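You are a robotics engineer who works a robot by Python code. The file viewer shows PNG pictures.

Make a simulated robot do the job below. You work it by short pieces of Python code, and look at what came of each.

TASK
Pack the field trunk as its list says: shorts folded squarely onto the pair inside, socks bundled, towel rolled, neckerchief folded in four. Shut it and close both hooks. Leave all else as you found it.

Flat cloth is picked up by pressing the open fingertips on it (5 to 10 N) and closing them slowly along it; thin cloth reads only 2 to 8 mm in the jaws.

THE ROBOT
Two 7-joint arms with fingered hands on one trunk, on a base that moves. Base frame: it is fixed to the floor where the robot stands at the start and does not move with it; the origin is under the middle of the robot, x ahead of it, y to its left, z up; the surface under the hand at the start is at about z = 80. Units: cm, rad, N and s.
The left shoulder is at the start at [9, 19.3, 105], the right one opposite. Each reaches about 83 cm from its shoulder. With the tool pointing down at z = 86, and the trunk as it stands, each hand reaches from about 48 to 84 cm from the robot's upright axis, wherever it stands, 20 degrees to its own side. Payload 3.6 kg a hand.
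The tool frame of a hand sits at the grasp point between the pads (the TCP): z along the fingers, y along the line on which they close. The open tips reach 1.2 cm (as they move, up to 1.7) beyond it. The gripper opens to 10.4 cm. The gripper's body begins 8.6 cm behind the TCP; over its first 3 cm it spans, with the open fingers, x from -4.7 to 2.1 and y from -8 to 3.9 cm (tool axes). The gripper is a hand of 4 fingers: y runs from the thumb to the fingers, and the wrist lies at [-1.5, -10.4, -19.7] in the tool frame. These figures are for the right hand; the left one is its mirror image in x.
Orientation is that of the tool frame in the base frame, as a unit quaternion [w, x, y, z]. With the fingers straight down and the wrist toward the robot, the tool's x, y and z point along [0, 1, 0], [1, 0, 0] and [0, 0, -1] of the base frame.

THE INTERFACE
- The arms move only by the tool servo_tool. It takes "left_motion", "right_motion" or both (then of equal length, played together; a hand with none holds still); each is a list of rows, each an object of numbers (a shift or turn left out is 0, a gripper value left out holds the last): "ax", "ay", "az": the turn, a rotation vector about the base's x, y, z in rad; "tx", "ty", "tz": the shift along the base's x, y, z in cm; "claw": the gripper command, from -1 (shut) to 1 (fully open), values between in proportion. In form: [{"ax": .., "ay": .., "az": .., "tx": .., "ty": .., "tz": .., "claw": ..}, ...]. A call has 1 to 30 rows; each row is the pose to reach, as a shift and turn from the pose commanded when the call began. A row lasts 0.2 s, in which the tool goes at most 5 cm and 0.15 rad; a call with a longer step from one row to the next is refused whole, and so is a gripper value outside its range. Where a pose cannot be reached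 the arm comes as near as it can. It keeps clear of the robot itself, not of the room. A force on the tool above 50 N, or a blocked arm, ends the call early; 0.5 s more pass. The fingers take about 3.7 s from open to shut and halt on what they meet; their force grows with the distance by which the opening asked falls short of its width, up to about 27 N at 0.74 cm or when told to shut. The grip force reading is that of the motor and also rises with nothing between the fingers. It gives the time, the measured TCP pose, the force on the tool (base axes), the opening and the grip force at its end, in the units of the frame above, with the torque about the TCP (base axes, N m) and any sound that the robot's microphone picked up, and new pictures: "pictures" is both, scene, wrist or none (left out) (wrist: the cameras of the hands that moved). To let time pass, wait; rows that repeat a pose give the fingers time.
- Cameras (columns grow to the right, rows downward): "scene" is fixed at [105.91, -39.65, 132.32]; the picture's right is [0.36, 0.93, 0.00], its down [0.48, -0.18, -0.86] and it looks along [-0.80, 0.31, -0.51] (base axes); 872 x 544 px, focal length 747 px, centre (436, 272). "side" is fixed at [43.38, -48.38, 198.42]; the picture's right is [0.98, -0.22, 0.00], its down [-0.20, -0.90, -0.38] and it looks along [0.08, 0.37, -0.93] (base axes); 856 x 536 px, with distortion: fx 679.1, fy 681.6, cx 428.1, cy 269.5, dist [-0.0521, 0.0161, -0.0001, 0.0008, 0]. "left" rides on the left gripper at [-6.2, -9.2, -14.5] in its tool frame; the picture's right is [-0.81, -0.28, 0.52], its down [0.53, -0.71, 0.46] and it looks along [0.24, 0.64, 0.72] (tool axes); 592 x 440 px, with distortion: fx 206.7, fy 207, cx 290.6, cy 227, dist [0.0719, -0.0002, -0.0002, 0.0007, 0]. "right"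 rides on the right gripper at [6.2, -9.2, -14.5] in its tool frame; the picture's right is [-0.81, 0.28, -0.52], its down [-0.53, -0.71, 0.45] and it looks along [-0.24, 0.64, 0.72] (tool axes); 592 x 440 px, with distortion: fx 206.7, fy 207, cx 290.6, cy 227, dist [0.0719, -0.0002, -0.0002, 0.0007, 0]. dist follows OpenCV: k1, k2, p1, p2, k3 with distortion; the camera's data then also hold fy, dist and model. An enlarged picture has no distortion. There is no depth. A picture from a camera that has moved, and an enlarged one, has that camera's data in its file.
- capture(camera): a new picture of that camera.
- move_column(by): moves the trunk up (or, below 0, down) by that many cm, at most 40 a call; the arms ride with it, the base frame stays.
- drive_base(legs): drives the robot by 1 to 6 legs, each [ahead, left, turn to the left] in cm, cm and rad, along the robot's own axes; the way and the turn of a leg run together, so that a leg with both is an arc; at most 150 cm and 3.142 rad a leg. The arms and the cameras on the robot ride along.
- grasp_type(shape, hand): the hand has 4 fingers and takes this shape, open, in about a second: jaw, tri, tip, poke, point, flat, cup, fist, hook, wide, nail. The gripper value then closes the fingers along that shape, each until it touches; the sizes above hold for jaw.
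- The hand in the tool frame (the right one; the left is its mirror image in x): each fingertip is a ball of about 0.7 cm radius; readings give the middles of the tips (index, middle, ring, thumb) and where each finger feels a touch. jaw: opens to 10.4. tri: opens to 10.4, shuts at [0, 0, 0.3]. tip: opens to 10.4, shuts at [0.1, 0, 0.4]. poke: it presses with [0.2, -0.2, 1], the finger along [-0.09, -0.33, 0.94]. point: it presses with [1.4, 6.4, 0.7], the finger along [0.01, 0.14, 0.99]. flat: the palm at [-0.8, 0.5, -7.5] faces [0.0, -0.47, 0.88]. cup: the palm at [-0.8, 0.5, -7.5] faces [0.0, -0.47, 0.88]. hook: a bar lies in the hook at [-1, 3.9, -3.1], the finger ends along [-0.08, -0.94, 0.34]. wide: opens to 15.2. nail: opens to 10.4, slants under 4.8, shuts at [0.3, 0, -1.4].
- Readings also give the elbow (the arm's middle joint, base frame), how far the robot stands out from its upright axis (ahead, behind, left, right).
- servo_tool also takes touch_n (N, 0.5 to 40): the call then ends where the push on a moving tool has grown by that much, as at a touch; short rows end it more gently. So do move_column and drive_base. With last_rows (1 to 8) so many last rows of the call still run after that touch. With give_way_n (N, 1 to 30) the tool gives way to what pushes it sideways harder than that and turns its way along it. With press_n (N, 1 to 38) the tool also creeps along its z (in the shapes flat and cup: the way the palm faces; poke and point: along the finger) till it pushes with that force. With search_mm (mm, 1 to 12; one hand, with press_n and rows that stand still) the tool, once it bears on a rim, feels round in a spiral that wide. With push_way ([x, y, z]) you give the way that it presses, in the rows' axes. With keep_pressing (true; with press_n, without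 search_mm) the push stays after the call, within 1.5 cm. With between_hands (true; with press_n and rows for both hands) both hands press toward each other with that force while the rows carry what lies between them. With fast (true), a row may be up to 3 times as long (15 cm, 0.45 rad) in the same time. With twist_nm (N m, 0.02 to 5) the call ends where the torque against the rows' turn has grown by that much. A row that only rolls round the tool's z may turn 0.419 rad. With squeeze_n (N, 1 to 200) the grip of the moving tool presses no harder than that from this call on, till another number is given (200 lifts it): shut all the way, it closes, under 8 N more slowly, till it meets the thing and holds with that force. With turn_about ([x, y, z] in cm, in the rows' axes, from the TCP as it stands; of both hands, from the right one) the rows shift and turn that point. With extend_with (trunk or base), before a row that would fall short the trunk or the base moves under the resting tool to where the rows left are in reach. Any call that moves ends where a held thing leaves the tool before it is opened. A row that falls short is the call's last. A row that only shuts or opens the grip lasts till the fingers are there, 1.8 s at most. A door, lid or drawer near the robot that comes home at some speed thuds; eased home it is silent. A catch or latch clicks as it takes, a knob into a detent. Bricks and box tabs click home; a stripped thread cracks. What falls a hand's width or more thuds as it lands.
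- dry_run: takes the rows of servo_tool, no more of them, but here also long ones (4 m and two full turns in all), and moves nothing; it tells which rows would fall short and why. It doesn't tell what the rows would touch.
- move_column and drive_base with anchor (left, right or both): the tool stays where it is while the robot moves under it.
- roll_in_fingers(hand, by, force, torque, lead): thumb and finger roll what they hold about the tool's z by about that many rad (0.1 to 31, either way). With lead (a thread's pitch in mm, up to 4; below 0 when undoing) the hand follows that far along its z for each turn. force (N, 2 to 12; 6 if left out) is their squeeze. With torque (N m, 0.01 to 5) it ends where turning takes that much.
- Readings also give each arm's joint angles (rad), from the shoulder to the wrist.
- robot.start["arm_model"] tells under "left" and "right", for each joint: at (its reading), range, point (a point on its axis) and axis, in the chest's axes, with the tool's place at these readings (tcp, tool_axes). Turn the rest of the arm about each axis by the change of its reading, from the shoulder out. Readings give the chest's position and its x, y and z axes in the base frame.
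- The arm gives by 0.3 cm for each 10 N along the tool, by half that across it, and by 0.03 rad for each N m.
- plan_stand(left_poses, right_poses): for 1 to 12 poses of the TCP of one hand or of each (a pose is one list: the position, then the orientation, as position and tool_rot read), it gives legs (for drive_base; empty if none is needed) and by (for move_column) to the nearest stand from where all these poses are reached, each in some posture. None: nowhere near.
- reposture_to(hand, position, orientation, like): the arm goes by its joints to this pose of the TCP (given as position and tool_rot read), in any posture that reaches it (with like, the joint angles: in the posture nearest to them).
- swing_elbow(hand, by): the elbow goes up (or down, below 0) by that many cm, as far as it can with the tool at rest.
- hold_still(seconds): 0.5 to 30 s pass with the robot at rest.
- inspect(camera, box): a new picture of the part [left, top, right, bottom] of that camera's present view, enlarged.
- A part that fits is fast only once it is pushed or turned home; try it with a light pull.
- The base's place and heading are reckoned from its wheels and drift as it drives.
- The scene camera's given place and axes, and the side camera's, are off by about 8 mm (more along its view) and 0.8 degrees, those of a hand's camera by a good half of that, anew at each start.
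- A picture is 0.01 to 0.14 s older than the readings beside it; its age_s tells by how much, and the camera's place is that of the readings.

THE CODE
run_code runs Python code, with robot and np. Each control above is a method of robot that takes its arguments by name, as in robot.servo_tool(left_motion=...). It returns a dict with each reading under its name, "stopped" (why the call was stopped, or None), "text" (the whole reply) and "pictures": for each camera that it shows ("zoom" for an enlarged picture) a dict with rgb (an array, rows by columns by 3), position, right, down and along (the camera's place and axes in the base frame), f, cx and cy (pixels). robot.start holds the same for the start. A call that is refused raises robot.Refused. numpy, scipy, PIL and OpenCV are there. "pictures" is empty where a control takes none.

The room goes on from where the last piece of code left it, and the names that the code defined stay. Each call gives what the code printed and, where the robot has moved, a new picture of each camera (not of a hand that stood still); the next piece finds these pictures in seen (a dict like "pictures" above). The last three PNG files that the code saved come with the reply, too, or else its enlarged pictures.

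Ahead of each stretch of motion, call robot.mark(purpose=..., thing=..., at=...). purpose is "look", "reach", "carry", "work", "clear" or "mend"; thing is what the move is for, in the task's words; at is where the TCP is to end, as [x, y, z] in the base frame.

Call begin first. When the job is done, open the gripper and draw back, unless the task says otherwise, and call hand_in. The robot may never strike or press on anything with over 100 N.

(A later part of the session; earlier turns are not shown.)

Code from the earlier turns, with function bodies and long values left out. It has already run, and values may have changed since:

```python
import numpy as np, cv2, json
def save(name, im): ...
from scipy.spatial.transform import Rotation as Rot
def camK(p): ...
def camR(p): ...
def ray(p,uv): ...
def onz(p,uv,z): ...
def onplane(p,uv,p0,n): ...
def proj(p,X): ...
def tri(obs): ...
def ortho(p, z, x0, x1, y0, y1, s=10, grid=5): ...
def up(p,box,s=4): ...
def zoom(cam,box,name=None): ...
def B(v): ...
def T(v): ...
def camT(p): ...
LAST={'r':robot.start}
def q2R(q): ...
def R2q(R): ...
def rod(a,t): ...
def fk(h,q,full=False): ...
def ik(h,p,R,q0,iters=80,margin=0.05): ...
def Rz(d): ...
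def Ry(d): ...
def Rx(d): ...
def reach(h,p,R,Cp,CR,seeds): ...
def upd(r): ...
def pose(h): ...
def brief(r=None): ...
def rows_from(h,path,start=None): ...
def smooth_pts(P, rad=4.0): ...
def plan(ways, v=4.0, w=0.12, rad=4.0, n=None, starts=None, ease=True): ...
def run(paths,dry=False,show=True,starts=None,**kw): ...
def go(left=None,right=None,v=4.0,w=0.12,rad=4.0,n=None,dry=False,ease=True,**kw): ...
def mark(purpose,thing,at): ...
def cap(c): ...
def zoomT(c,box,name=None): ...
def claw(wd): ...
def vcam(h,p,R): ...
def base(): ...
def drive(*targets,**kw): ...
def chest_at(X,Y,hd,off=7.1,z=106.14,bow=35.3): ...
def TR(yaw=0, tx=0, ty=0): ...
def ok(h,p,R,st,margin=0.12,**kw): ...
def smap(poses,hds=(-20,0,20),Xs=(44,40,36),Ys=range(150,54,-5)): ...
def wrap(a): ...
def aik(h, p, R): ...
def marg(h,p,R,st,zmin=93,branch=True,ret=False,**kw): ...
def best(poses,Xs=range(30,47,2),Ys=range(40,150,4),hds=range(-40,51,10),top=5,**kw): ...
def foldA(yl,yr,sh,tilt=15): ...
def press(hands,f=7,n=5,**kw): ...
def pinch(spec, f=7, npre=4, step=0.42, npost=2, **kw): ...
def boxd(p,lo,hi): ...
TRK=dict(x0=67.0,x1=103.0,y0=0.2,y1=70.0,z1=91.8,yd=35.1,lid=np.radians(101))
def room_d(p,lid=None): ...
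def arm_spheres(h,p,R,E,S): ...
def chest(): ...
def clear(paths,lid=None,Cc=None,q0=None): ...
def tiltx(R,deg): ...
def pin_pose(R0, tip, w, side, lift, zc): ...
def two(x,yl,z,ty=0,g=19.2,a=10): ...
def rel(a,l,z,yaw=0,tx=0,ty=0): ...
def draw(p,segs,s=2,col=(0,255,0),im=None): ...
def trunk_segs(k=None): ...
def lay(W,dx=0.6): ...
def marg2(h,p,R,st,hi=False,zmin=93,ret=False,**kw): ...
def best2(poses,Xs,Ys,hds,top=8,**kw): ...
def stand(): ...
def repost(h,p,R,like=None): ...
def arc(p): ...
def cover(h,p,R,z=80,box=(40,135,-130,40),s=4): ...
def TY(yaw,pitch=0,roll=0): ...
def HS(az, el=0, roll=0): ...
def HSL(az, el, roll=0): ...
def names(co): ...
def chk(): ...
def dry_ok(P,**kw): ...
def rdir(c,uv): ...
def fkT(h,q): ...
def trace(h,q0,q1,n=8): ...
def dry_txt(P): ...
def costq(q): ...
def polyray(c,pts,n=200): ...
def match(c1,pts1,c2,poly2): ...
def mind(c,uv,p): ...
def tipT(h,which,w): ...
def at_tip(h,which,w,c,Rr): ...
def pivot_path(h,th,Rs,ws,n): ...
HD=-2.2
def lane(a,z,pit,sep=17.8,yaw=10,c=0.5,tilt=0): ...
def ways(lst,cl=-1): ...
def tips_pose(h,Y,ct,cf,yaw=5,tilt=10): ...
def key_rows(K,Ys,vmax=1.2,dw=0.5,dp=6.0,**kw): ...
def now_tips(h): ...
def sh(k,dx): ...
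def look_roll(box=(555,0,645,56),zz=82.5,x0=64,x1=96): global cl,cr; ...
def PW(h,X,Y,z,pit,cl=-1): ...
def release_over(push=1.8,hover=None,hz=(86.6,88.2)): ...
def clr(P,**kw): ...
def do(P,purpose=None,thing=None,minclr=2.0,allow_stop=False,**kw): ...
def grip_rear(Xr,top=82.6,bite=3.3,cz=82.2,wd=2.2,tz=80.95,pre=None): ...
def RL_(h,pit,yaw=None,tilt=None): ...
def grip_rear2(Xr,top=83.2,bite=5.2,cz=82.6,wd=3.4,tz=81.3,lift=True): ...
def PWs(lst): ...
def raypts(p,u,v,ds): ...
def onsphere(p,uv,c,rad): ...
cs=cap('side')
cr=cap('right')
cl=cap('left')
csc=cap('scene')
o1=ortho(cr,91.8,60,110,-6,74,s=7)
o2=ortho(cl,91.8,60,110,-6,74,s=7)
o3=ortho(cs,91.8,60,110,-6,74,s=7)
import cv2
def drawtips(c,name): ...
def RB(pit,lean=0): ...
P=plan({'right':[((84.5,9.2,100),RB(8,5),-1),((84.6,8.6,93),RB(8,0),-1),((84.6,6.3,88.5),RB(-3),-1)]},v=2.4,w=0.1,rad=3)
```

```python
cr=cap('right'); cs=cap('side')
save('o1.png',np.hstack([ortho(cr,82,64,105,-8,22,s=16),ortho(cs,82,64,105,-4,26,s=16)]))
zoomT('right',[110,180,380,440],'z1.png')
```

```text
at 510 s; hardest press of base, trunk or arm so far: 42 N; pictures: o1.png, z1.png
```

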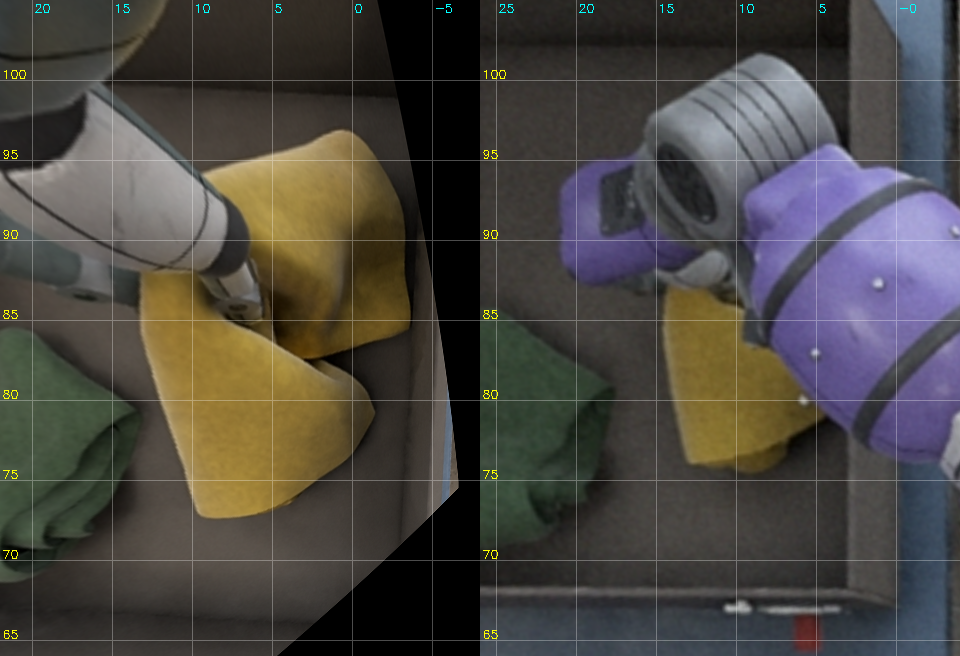

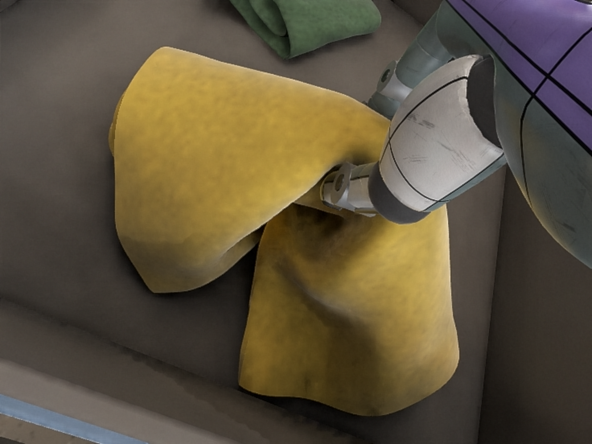

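```python
p,Rr=pose('right')
P={'right':[]}
for s in np.linspace(0,1,14)[1:]:
    P['right'].append((p+np.array([0,1.6*s,-1.2*s]),RB(-3+3*s),claw(1.0+7.0*s)))
A=plan({'right':[((84.8,8.4,93),RB(0),claw(8.5)),((86,8.0,99),RB(0),claw(8.5))]},v=3,w=0.1,starts={'right':P['right'][-1][:2]})
P['right']+=A['right']
print(len(P['right']),clr(P))
do(P,'mend','towel')
cr=cap('right'); cs=cap('side')
save('o1.png',np.hstack([ortho(cr,82.5,64,105,-8,22,s=16),ortho(cs,82.5,64,105,-4,26,s=16)]))
```

```text
19 (4.6, "right least clearance (np.float64(4.6), 'thumbbase', 'rwall', 3) joint margin 0.5 end q [ 2.47  0.83 -1.57  1.48  2.24 -1.38 -0.88]\n")
L T [ 81.56  47.48 101.94] y [ 0.9  -0.14  0.42] z [ 0.41 -0.07 -0.91] F [-0.33 -0.48  0.2 ] w 5.81 ff 0.0 q [ 2.06  1.49 -0.99  2.45  1.1  -1.16  0.93]
R T [85.95  7.93 98.99] y [ 0.04  1.   -0.  ] z [-0. -0. -1.] F [ 0.61 -1.59 -0.7 ] w 8.5 ff 0.0 q [ 2.46  0.83 -1.56  1.47  2.24 -1.39 -0.87]
t 513.9 base T [33.01 24.36] hd -1.4 chest [ 40.1   23.85 106.29] bow 35.3 col [-28.0, 25.6]
   > right joints allow a turn about the tool's z of: [4.014, -1.396]
   > hardest press of base, trunk or arm so far: 42 N
   > stops so far: 1
at 514 s; hardest press of base, trunk or arm so far: 42 N; pictures: scene, right, side, o1.png
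```

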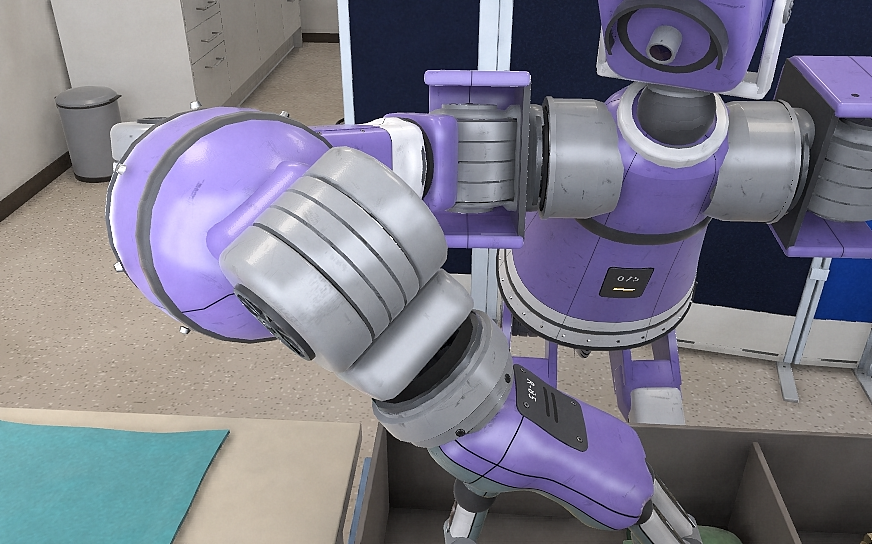

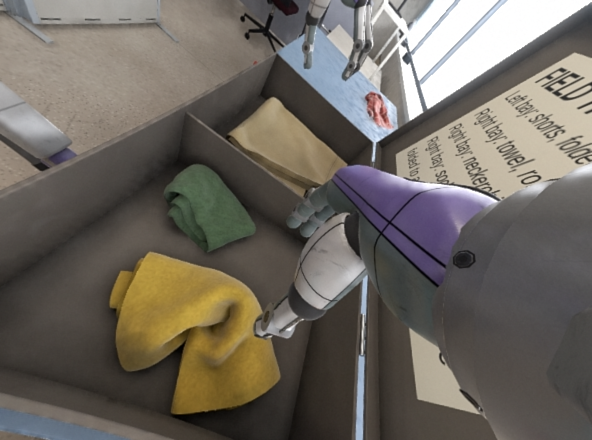

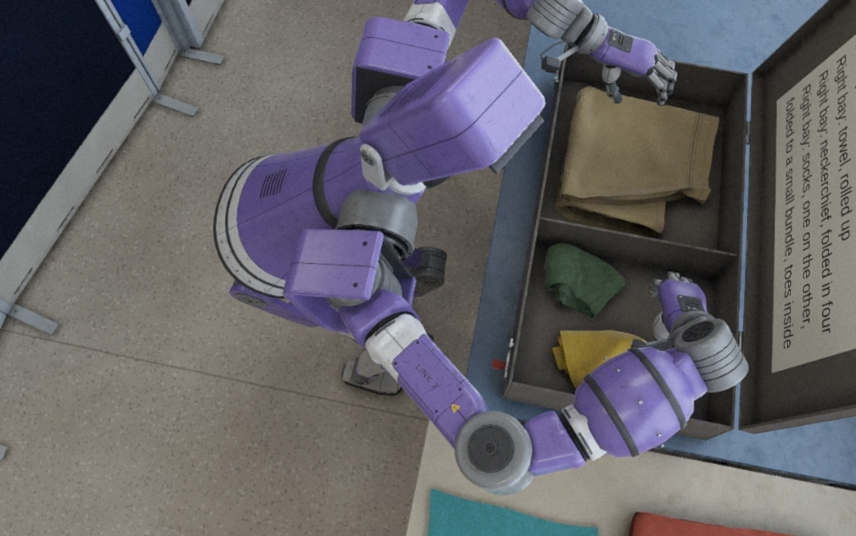

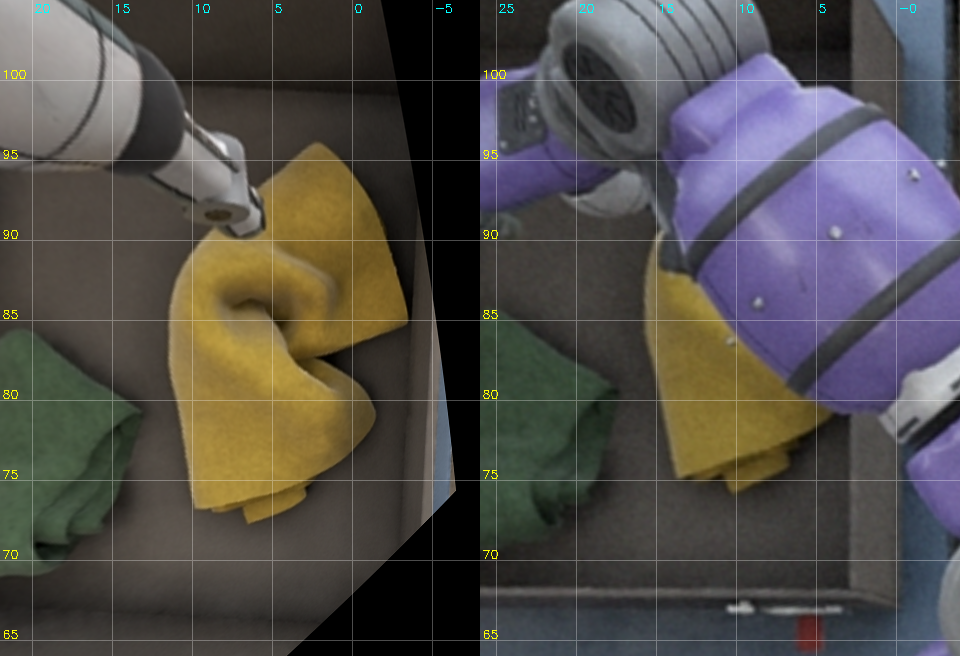

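```python
zoomT('right',[90,230,310,430],'z1.png')
zoomT('side',[530,300,680,410],'z3.png')
```

```text
at 514 s; hardest press of base, trunk or arm so far: 42 N; pictures: z1.png, z3.png
```

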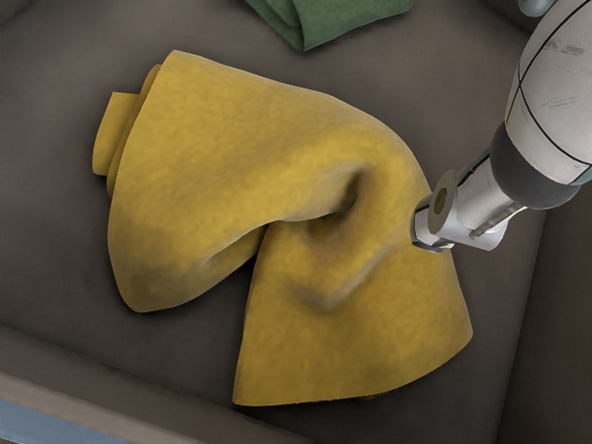

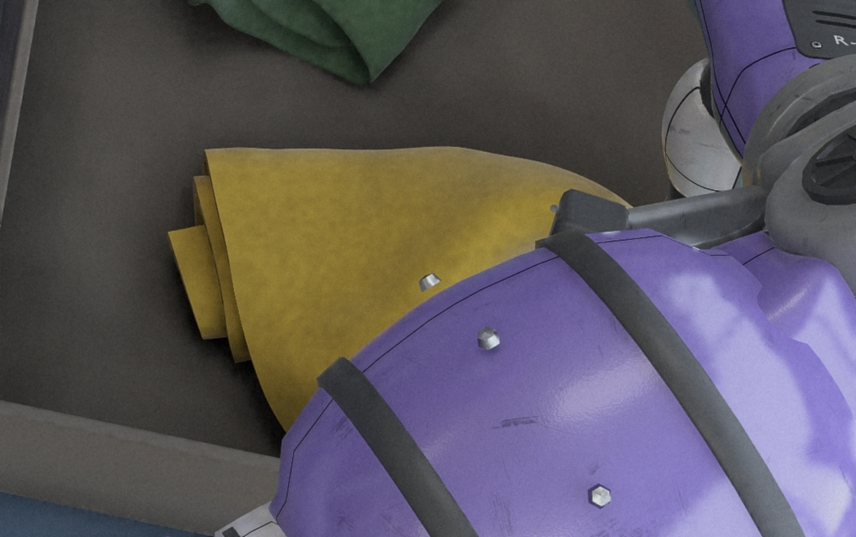

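```python
def tp3(ct,cf,zd=(0,0,-1)):
    ct=np.array(ct,float); cf=np.array(cf,float); d=cf-ct; D=np.linalg.norm(d); y=d/D
    z=np.array(zd,float); z=z-(z@y)*y; z/=np.linalg.norm(z); x=np.cross(y,z); Rr=np.stack([x,y,z],1)
    w=min(max(D-1.5,0.0),10.4)
    return (ct+cf)/2-Rr@np.array([0,-0.03,0.31]),Rr,claw(w),w
def keys3(keys,zd,vmax=1.5,dw=0.55,dp=0.1):
    out=[]
    for k in range(1,len(keys)):
        a=tp3(*keys[k-1],zd); b=tp3(*keys[k],zd)
        mv=max(np.linalg.norm(np.subtract(keys[k][i],keys[k-1][i])) for i in (0,1))
        n=max(1,int(np.ceil(max(mv/vmax,abs(a[3]-b[3])/dw,Rot.from_matrix(a[1].T@b[1]).magnitude()/dp))))
        for s in np.linspace(0,1,n+1)[1:]:
            out.append(tp3((1-s)*np.array(keys[k-1][0],float)+s*np.array(keys[k][0],float),(1-s)*np.array(keys[k-1][1],float)+s*np.array(keys[k][1],float),zd)[:3])
    return out
u=np.array([0.85,0.53,0]); rear=np.array([87.3,1.7,0]); ez=np.array([0,0,1.])
keys=[(rear-1.2*u+87.5*ez,rear+4.9*u+88.3*ez),(rear-1.1*u+82.2*ez,rear+4.8*u+83.5*ez),(rear+0.5*u+82.5*ez,rear+3.9*u+83.0*ez)]
zd=(0.1,-0.27,-1)
h0=tp3(*keys[0],zd)
A=plan({'right':[h0[:3]]},v=3.2,w=0.13)
P={'right':A['right']+keys3(keys,zd)}
P['right']+=[(P['right'][-1][0],P['right'][-1][1],-1)]*2
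print(len(P['right']),clr(P),dry_ok(P))
im=cr['rgb'].copy()
for k in keys[1]:
    uv=proj(cr,k+ez*0.8)[0]; cv2.circle(im,(int(uv[0]),int(uv[1])),3,(255,0,0),1)
save('a.png',up(im[220:440,80:320],3))
```

```text
21 (0.4, "right least clearance (np.float64(0.4), 'wrist2', 'rwall', 13) joint margin 0.38 end q [ 2.32  1.09 -1.89  2.09  0.8  -0.82  0.69]\n") True
Traceback (most recent call last):
  File "code204", line 26, in <module>
    save('a.png',up(im[220:440,80:320],3))
                 ~~^^^^^^^^^^^^^^^^^^^^^^
  File "code3", line 51, in up
    l,t,r,b=box; im=cv2.resize(p['rgb'][t:b,l:r],None,fx=s,fy=s,interpolation=cv2.INTER_CUBIC)
    ^^^^^^^
TypeError: cannot unpack non-iterable int object
at 514 s; hardest press of base, trunk or arm so far: 42 N; pictures: scene, side
```

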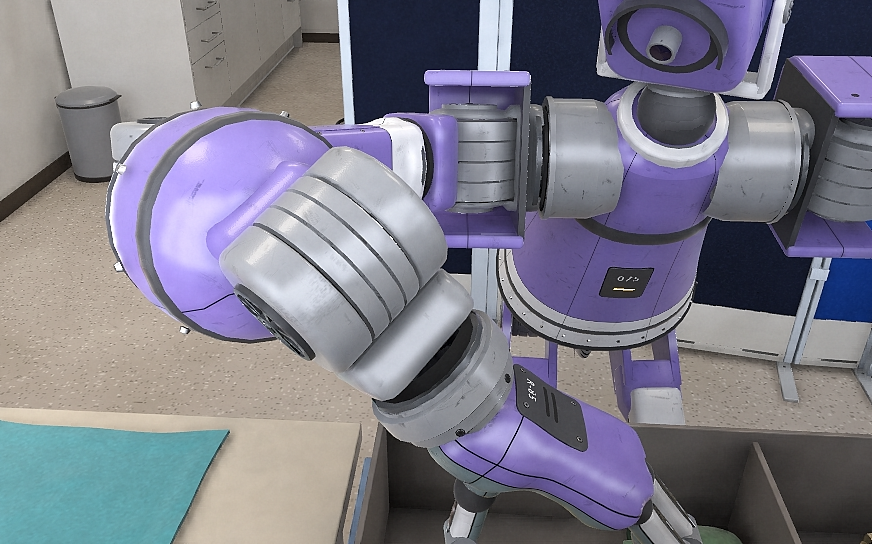

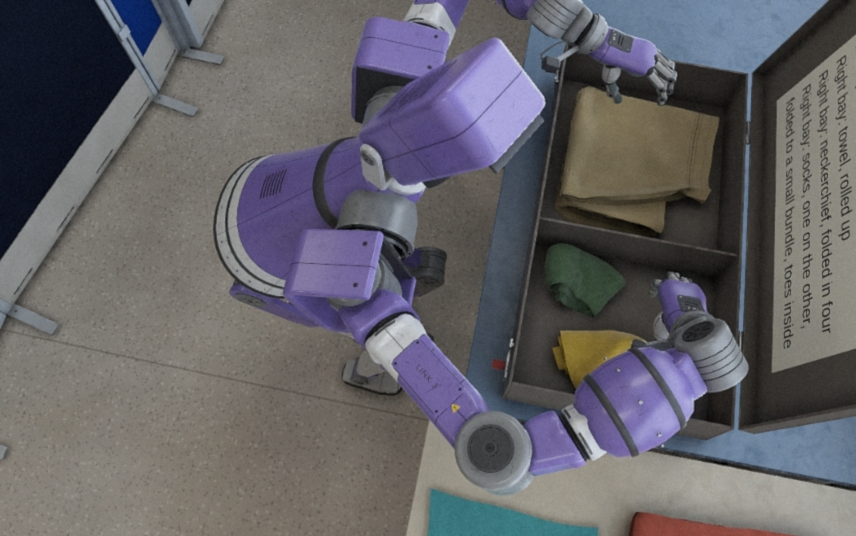

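```python
def mk(ang,zd,zt=82.25,zf=83.2,rear=np.array([87.3,1.7,0])):
    u=np.array([np.cos(np.radians(ang)),np.sin(np.radians(ang)),0])
    keys=[(rear-1.2*u+87.5*ez,rear+4.9*u+87.9*ez),(rear-1.1*u+zt*ez,rear+4.8*u+zf*ez),(rear+0.5*u+(zt+0.3)*ez,rear+3.9*u+(zf-0.4)*ez)]
    h0=tp3(*keys[0],zd); A=plan({'right':[h0[:3]]},v=3.2,w=0.13)
    P={'right':A['right']+keys3(keys,zd)}; P['right']+=[(P['right'][-1][0],P['right'][-1][1],-1)]*2
    return P,keys
for ang in (25,32):
    for zd in [(0.1,-0.3,-1),(0.2,-0.4,-1),(0.25,-0.5,-1)]:
        P,keys=mk(ang,zd); print(ang,zd,clr(P)[1].strip())
P,keys=mk(30,(0.2,-0.4,-1))
im=cr['rgb'].copy()
for k in keys[1]:
    uv=proj(cr,k+ez*0.8)[0]; cv2.circle(im,(int(uv[0]),int(uv[1])),3,(255,0,0),1)
save('a.png',cv2.resize(im[220:440,80:320],None,fx=3,fy=3))
```

```text
25 (0.1, -0.3, -1) right least clearance (np.float64(1.8), 'wrist2', 'rwall', 14) joint margin 0.38 end q [ 2.38  1.   -1.93  2.07  0.82 -0.98  0.81]
25 (0.2, -0.4, -1) right least clearance (np.float64(2.8), 'wrist2', 'rwall', 15) joint margin 0.34 end q [ 2.37  0.96 -1.94  2.11  0.7  -1.09  0.86]
25 (0.25, -0.5, -1) right least clearance (np.float64(2.5), 'fore2', 'rwall', 15) joint margin 0.32 end q [ 2.36  0.92 -1.95  2.13  0.62 -1.18  0.89]
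32 (0.1, -0.3, -1) right least clearance (np.float64(1.1), 'wrist2', 'rwall', 13) joint margin 0.4 end q [ 2.36  1.04 -1.91  2.06  0.88 -0.88  0.65]
32 (0.2, -0.4, -1) right least clearance (np.float64(1.9), 'wrist2', 'rwall', 14) joint margin 0.35 end q [ 2.35  1.01 -1.91  2.11  0.73 -0.99  0.72]
32 (0.25, -0.5, -1) right least clearance (np.float64(2.2), 'fore2', 'rwall', 14) joint margin 0.32 end q [ 2.33  0.98 -1.92  2.15  0.62 -1.07  0.76]
at 514 s; hardest press of base, trunk or arm so far: 42 N; pictures: a.png
```

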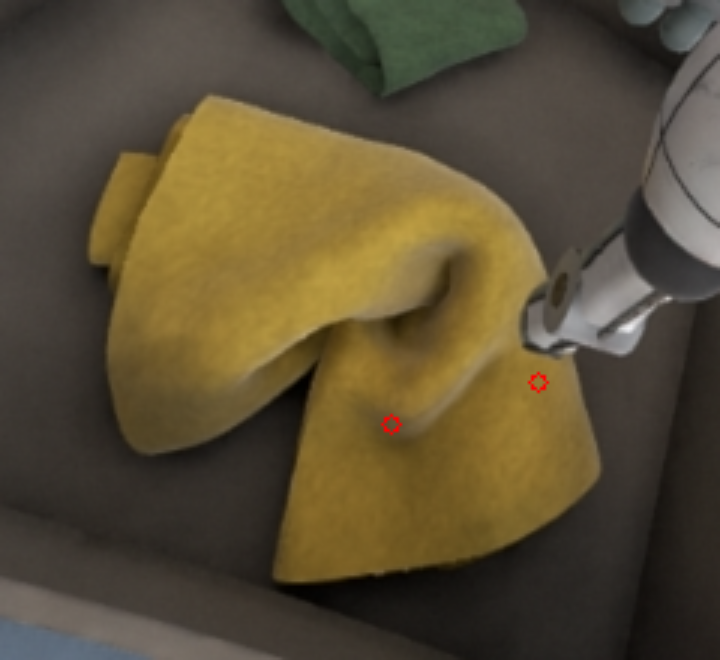

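```python
P,keys=mk(25,(0.2,-0.4,-1),zt=82.2,zf=83.0,rear=np.array([88.0,1.6,0]))
print(clr(P))
do(P,'mend','towel',squeeze_n=8)
print(np.round(LAST['r']['right_fingertips'],2))
zoomT('side',[530,280,740,440],'z3.png')
```

```text
(2.8, "right least clearance (np.float64(2.8), 'wrist2', 'rwall', 15) joint margin 0.39 end q [ 2.38  0.92 -1.94  2.05  0.77 -1.09  0.81]\n")
L T [ 81.53  47.52 101.95] y [ 0.9  -0.14  0.42] z [ 0.41 -0.07 -0.91] F [-0.38 -0.61 -0.2 ] w 5.81 ff 0.1 q [ 2.07  1.49 -0.99  2.45  1.11 -1.16  0.93]
R T [90.1   2.8  83.24] y [0.9  0.43 0.04] z [ 0.21 -0.36 -0.91] F [ 2.17 -0.66  7.7 ] w 2.3 ff 8.1 q [ 2.38  0.93 -1.94  2.06  0.77 -1.09  0.81]
t 519.4 base T [33.02 24.37] hd -1.4 chest [ 40.08  23.87 106.23] bow 35.3 col [-28.0, 25.6]
   > right joints allow a turn about the tool's z of: [2.269, -3.491]
   > hardest press of base, trunk or arm so far: 42 N
   > stops so far: 1
[[ 0.62  1.98  0.37]
 [-1.07  1.74  0.32]
 [-2.78  1.55  0.01]
 [-0.02 -1.54  0.16]]
at 519 s; hardest press of base, trunk or arm so far: 42 N; pictures: scene, right, side, z3.png
```

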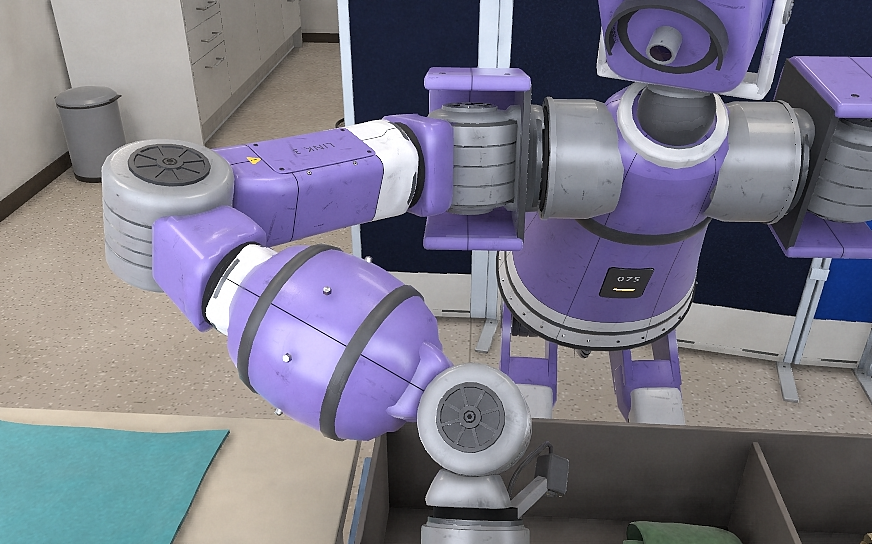

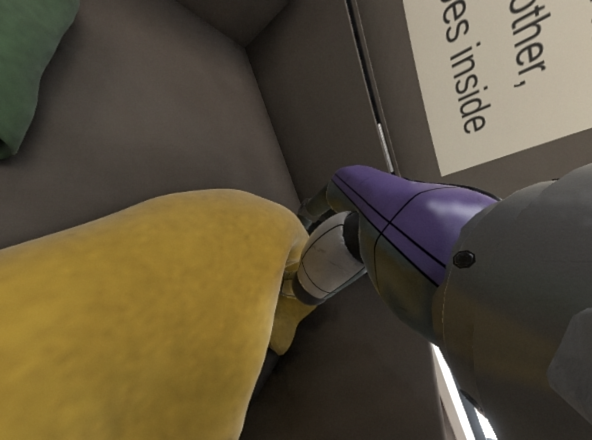

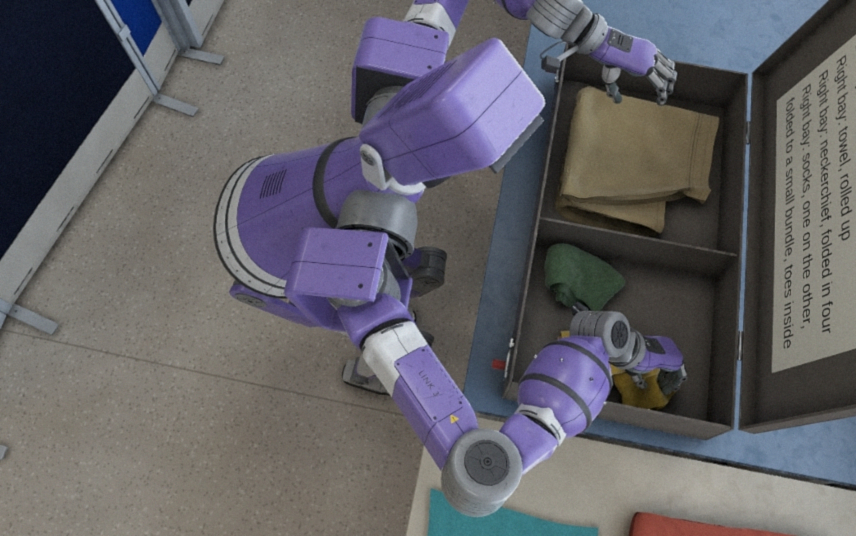

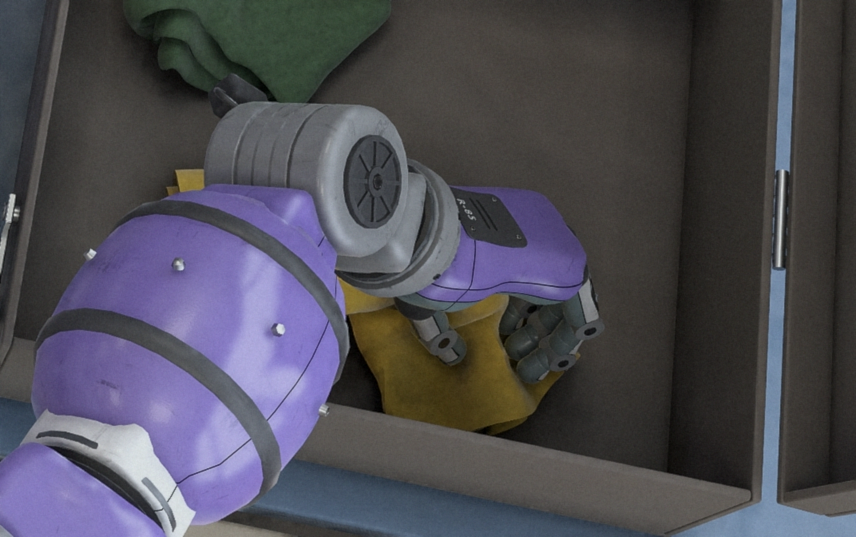

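```python
def RBL(pit,lean=0,yaw=-90): return Rz(HD)@Ry(-lean)@TY(yaw,pit)
for pit in (-15,0,15):
    print(pit,[marg2('left',(79,6,83),RBL(pit,l),stand()) for l in (-8,0,8)],[marg2('left',(76.5,2,86),RBL(pit,l),stand()) for l in (-8,0,8)])
pl,Rl=pose('left'); pr,Rr=pose('right')
P=plan({'right':[((91.0,4.2,86.3),Rz(15)@Rr,-1),((93.3,5.3,86.6),Rz(HD)@Ry(-12)@TY(66,-2),-1),((95.2,5.6,85.5),RB(0,6),-1)],
        'left':[((81,38,102),Rz(HD)@TY(-35,15),claw(5)),((80,24,101),RBL(0,8,-65),claw(5)),((79.3,11,97),RBL(-10,0,-84),claw(5))]},v=4,w=0.12,rad=3)
print(len(P['right']),clr(P),dry_txt(P))
```

```text
-15 [0.34, 0.38, 0.4] [0.22, 0.26, 0.28]
0 [0.52, 0.55, 0.57] [0.42, 0.44, 0.45]
15 [0.67, 0.69, 0.71] [0.57, 0.59, 0.6]
15 (2.0, "right least clearance (np.float64(2.0), 'thumbbase', 'rwall', 14) joint margin 0.46 end q [ 2.26  0.69 -1.71  1.13  2.24 -1.18 -1.29]\nleft least clearance (np.float64(8.0), 'elbow', 'front', 7) joint margin 0.08 end q [ 2.27  0.15 -1.25  1.52  1.67 -1.44 -0.08]\n") dry: every row is in reach
at 519 s; hardest press of base, trunk or arm so far: 42 N; pictures: scene, side
```

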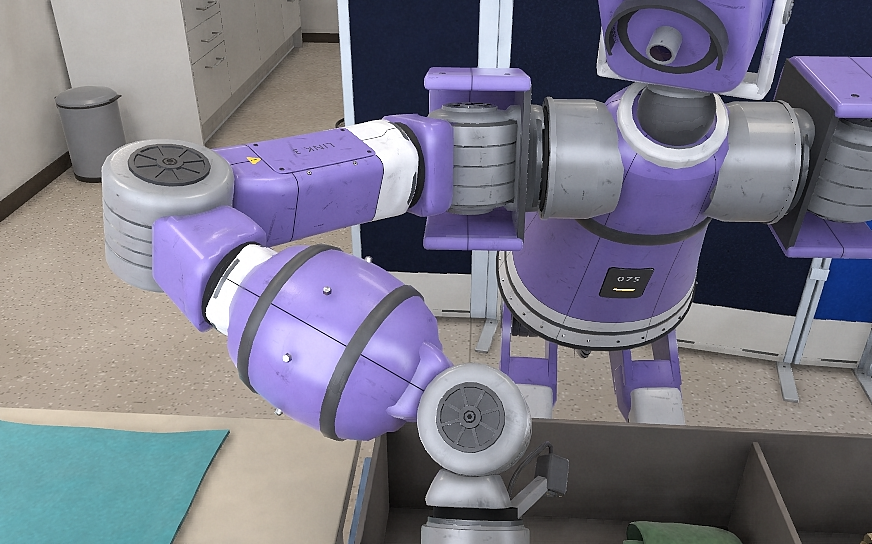

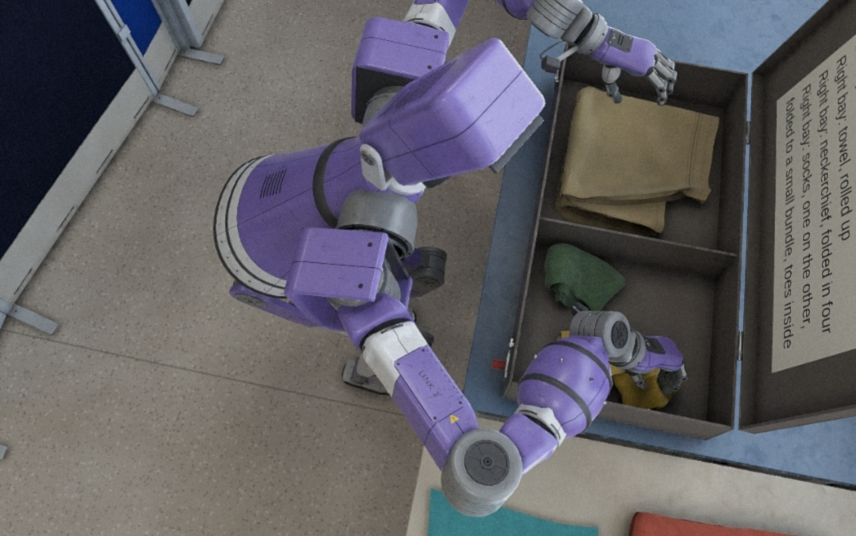

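```python
P=plan({'right':[((91.0,4.2,86.3),Rz(15)@Rr,-1),((93.3,5.3,86.6),Rz(HD)@Ry(-12)@TY(66,-4),-1),((95.2,5.8,85.5),RB(-4,6),-1)],
        'left':[((81,38,102),Rz(HD)@TY(-35,15),claw(5)),((80,24,101),RBL(0,8,-65),claw(5)),((79.3,11,97),RBL(-10,0,-84),claw(5))]},v=4,w=0.12,rad=3)
do(P,'mend','towel')
cr=cap('right'); cs=cap('side'); cl=cap('left')
save('o1.png',np.hstack([ortho(cl,83,64,105,-8,22,s=14),ortho(cr,83,64,105,-8,22,s=14),ortho(cs,83,64,105,-4,26,s=14)]))
```

```text
L T [79.33 11.   96.95] y [ 0.06 -0.98 -0.18] z [-0.01  0.18 -0.98] F [-0.32 -0.26 -1.  ] w 4.99 ff 0.0 q [ 2.26  0.15 -1.24  1.52  1.67 -1.44 -0.08]
R T [95.04  5.69 85.09] y [ 0.04  1.   -0.08] z [ 0.1  -0.08 -0.99] F [ 0.57 -1.5  -0.4 ] w 1.78 ff 7.8 q [ 2.27  0.67 -1.72  1.16  2.16 -1.18 -1.23]
t 522.9 base T [33.01 24.36] hd -1.4 chest [ 40.08  23.86 106.37] bow 35.2 col [-28.0, 25.6]
   > left joints allow a turn about the tool's z of: [1.222, -2.443]
   > right joints allow a turn about the tool's z of: [1.047, -0.698]
   > hardest press of base, trunk or arm so far: 42 N
   > stops so far: 1
at 523 s; hardest press of base, trunk or arm so far: 42 N; pictures: scene, right, left, side, o1.png
```

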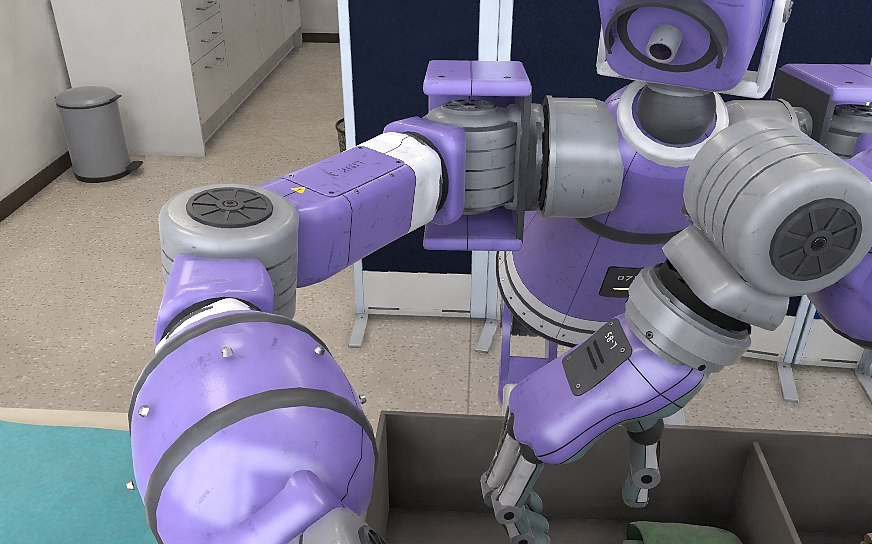

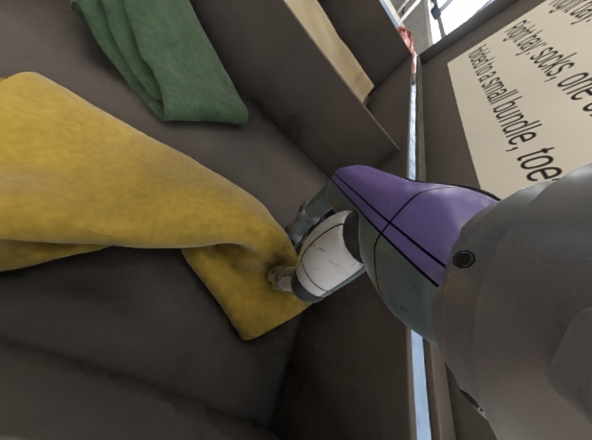

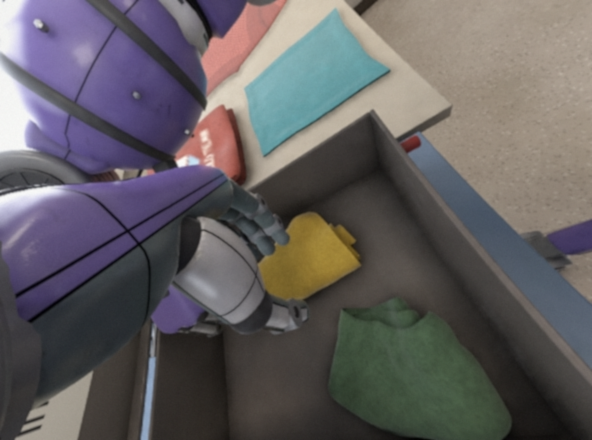

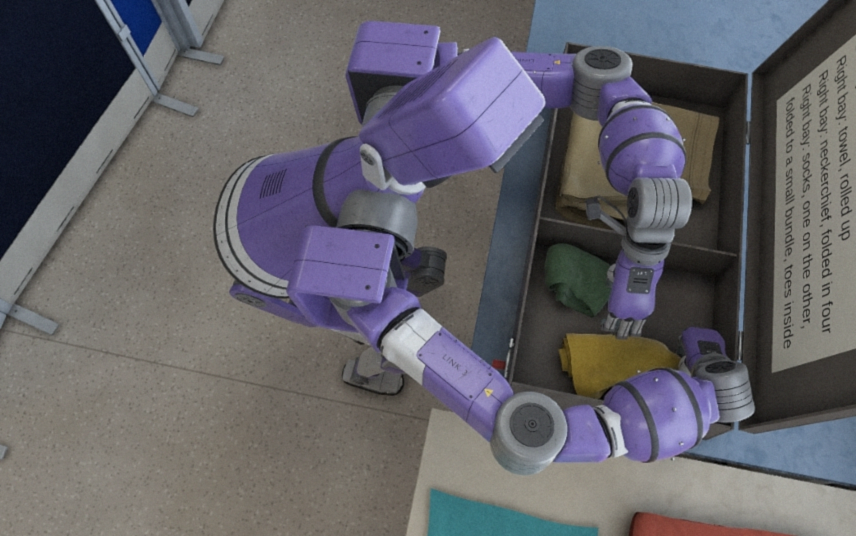

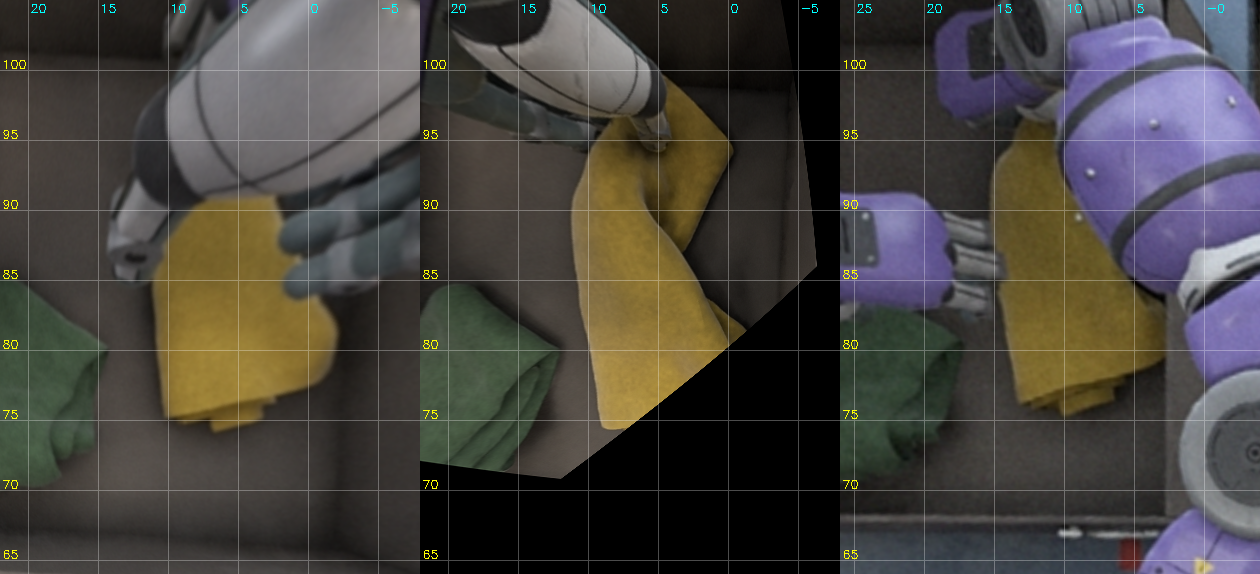

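```python
u=np.array([-0.16,0.987,0]); rear=np.array([80.3,3.3,0])
keys=[(rear+4.9*u+88.0*ez,rear-1.2*u+87.2*ez),(rear+4.8*u+83.1*ez,rear-1.1*u+82.15*ez),(rear+3.9*u+82.7*ez,rear+0.5*u+82.4*ez)]
zd=(0.06,0,-1)
A=plan({'left':[tp3(*keys[0],zd)[:3]]},v=3.2,w=0.13)
P={'left':A['left']+keys3(keys,zd)}; P['left']+=[(P['left'][-1][0],P['left'][-1][1],-1)]*2
print(len(P['left']),clr(P))
do(P,'mend','towel',squeeze_n=8)
print(np.round(LAST['r']['left_fingertips'],2))
zoomT('side',[530,280,740,440],'z3.png')
```

```text
17 (2.7, "left least clearance (np.float64(2.7), 'knuck', 'rwall', 9) joint margin 0.43 end q [ 2.04  0.09 -1.45  1.56  1.33 -1.12  0.06]\n")
L T [79.92  5.33 83.17] y [ 0.16 -0.98 -0.08] z [ 0.05  0.09 -0.99] F [-0.09 -1.25  4.7 ] w 2.47 ff 8.4 q [ 2.04  0.09 -1.44  1.56  1.33 -1.13  0.06]
R T [95.01  5.68 85.11] y [ 0.04  1.   -0.08] z [ 0.1  -0.08 -0.99] F [-0.02 -1.66 -0.6 ] w 1.61 ff 8.4 q [ 2.28  0.67 -1.73  1.16  2.16 -1.18 -1.22]
t 527.1 base T [33.01 24.36] hd -1.4 chest [ 40.07  23.86 106.29] bow 35.2 col [-28.0, 25.6]
   > left joints allow a turn about the tool's z of: [1.222, -1.92]
   > hardest press of base, trunk or arm so far: 42 N
   > stops so far: 1
[[-0.6   1.66  0.28]
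 [ 1.18  1.79  0.32]
 [ 2.76  1.7   0.12]
 [-0.01 -1.68  0.17]]
at 527 s; hardest press of base, trunk or arm so far: 42 N; pictures: scene, left, side, z3.png
```

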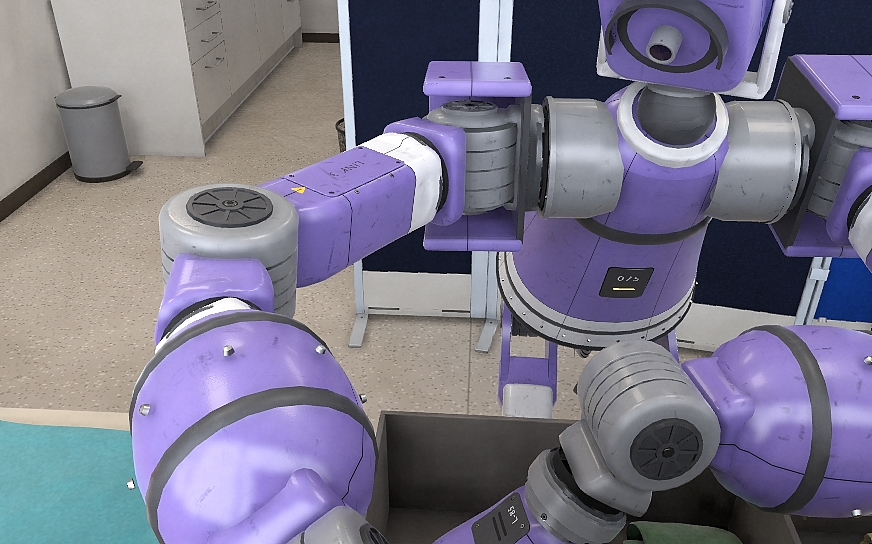

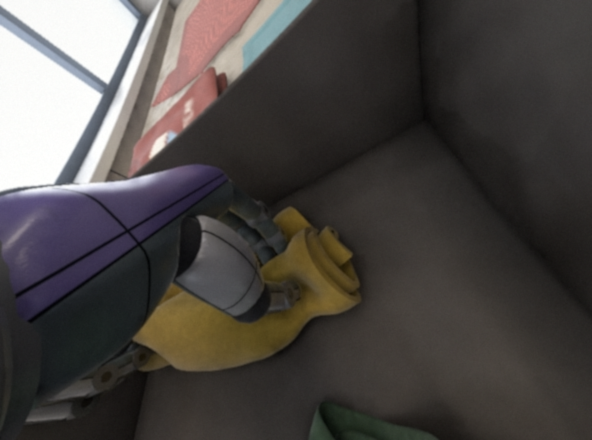

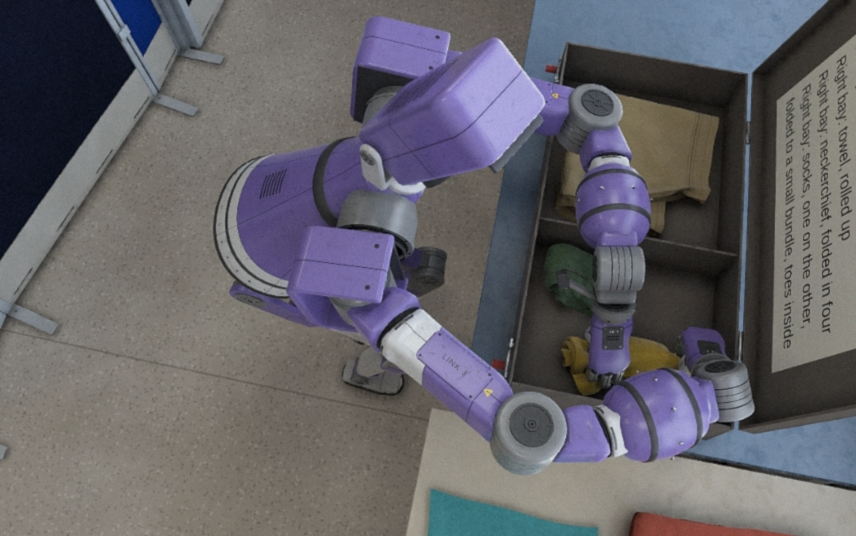

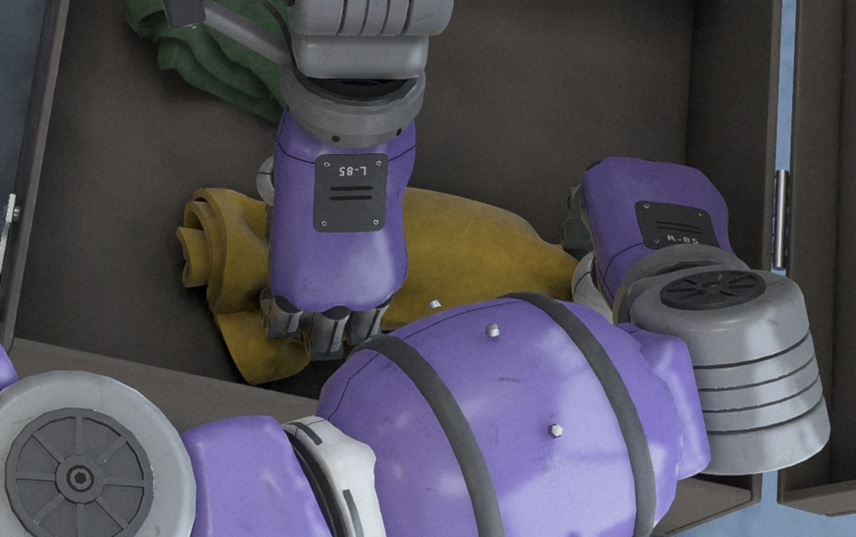

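```python
P=plan({'left':[((78.0,6.8,88),RBL(-3,2,-86),-1),((76.6,8.8,93.5),RBL(0,0,-90),-1)],
        'right':[((94.4,6.6,88.6),RB(-3,3),-1),((93.8,8.1,93.5),RB(0,0),-1)]},v=2.0,w=0.1,rad=3)
print(len(P['left']),clr(P))
do(P,'mend','towel')
zoomT('side',[530,280,740,440],'z3.png')
```

```text
8 (2.8, "left least clearance (np.float64(3.8), 'knuck', 'rwall', 0) joint margin 0.5 end q [ 2.13  0.21 -1.24  1.69  1.63 -1.25 -0.12]\nright least clearance (np.float64(2.8), 'thumbbase', 'rwall', 0) joint margin 0.58 end q [ 2.38  0.61 -1.67  1.06  2.28 -1.38 -1.14]\n")
L T [76.69  8.93 93.24] y [-0.04 -1.   -0.  ] z [-0.  0. -1.] F [ 3.91 -0.86 -0.7 ] w 1.99 ff 7.6 q [ 2.12  0.22 -1.25  1.69  1.63 -1.24 -0.13]
R T [93.73  8.11 93.5 ] y [ 0.03  1.   -0.01] z [-0.   -0.01 -1.  ] F [-3.82 -1.51 -1.1 ] w 1.56 ff 7.4 q [ 2.38  0.61 -1.67  1.06  2.28 -1.38 -1.14]
t 529.2 base T [33.01 24.36] hd -1.4 chest [ 40.07  23.85 106.42] bow 35.2 col [-28.0, 25.6]
   > left joints allow a turn about the tool's z of: [1.571, -2.618]
   > right joints allow a turn about the tool's z of: [2.443, -0.524]
   > hardest press of base, trunk or arm so far: 42 N
   > stops so far: 1
at 530 s; hardest press of base, trunk or arm so far: 42 N; pictures: scene, right, left, side, z3.png
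```

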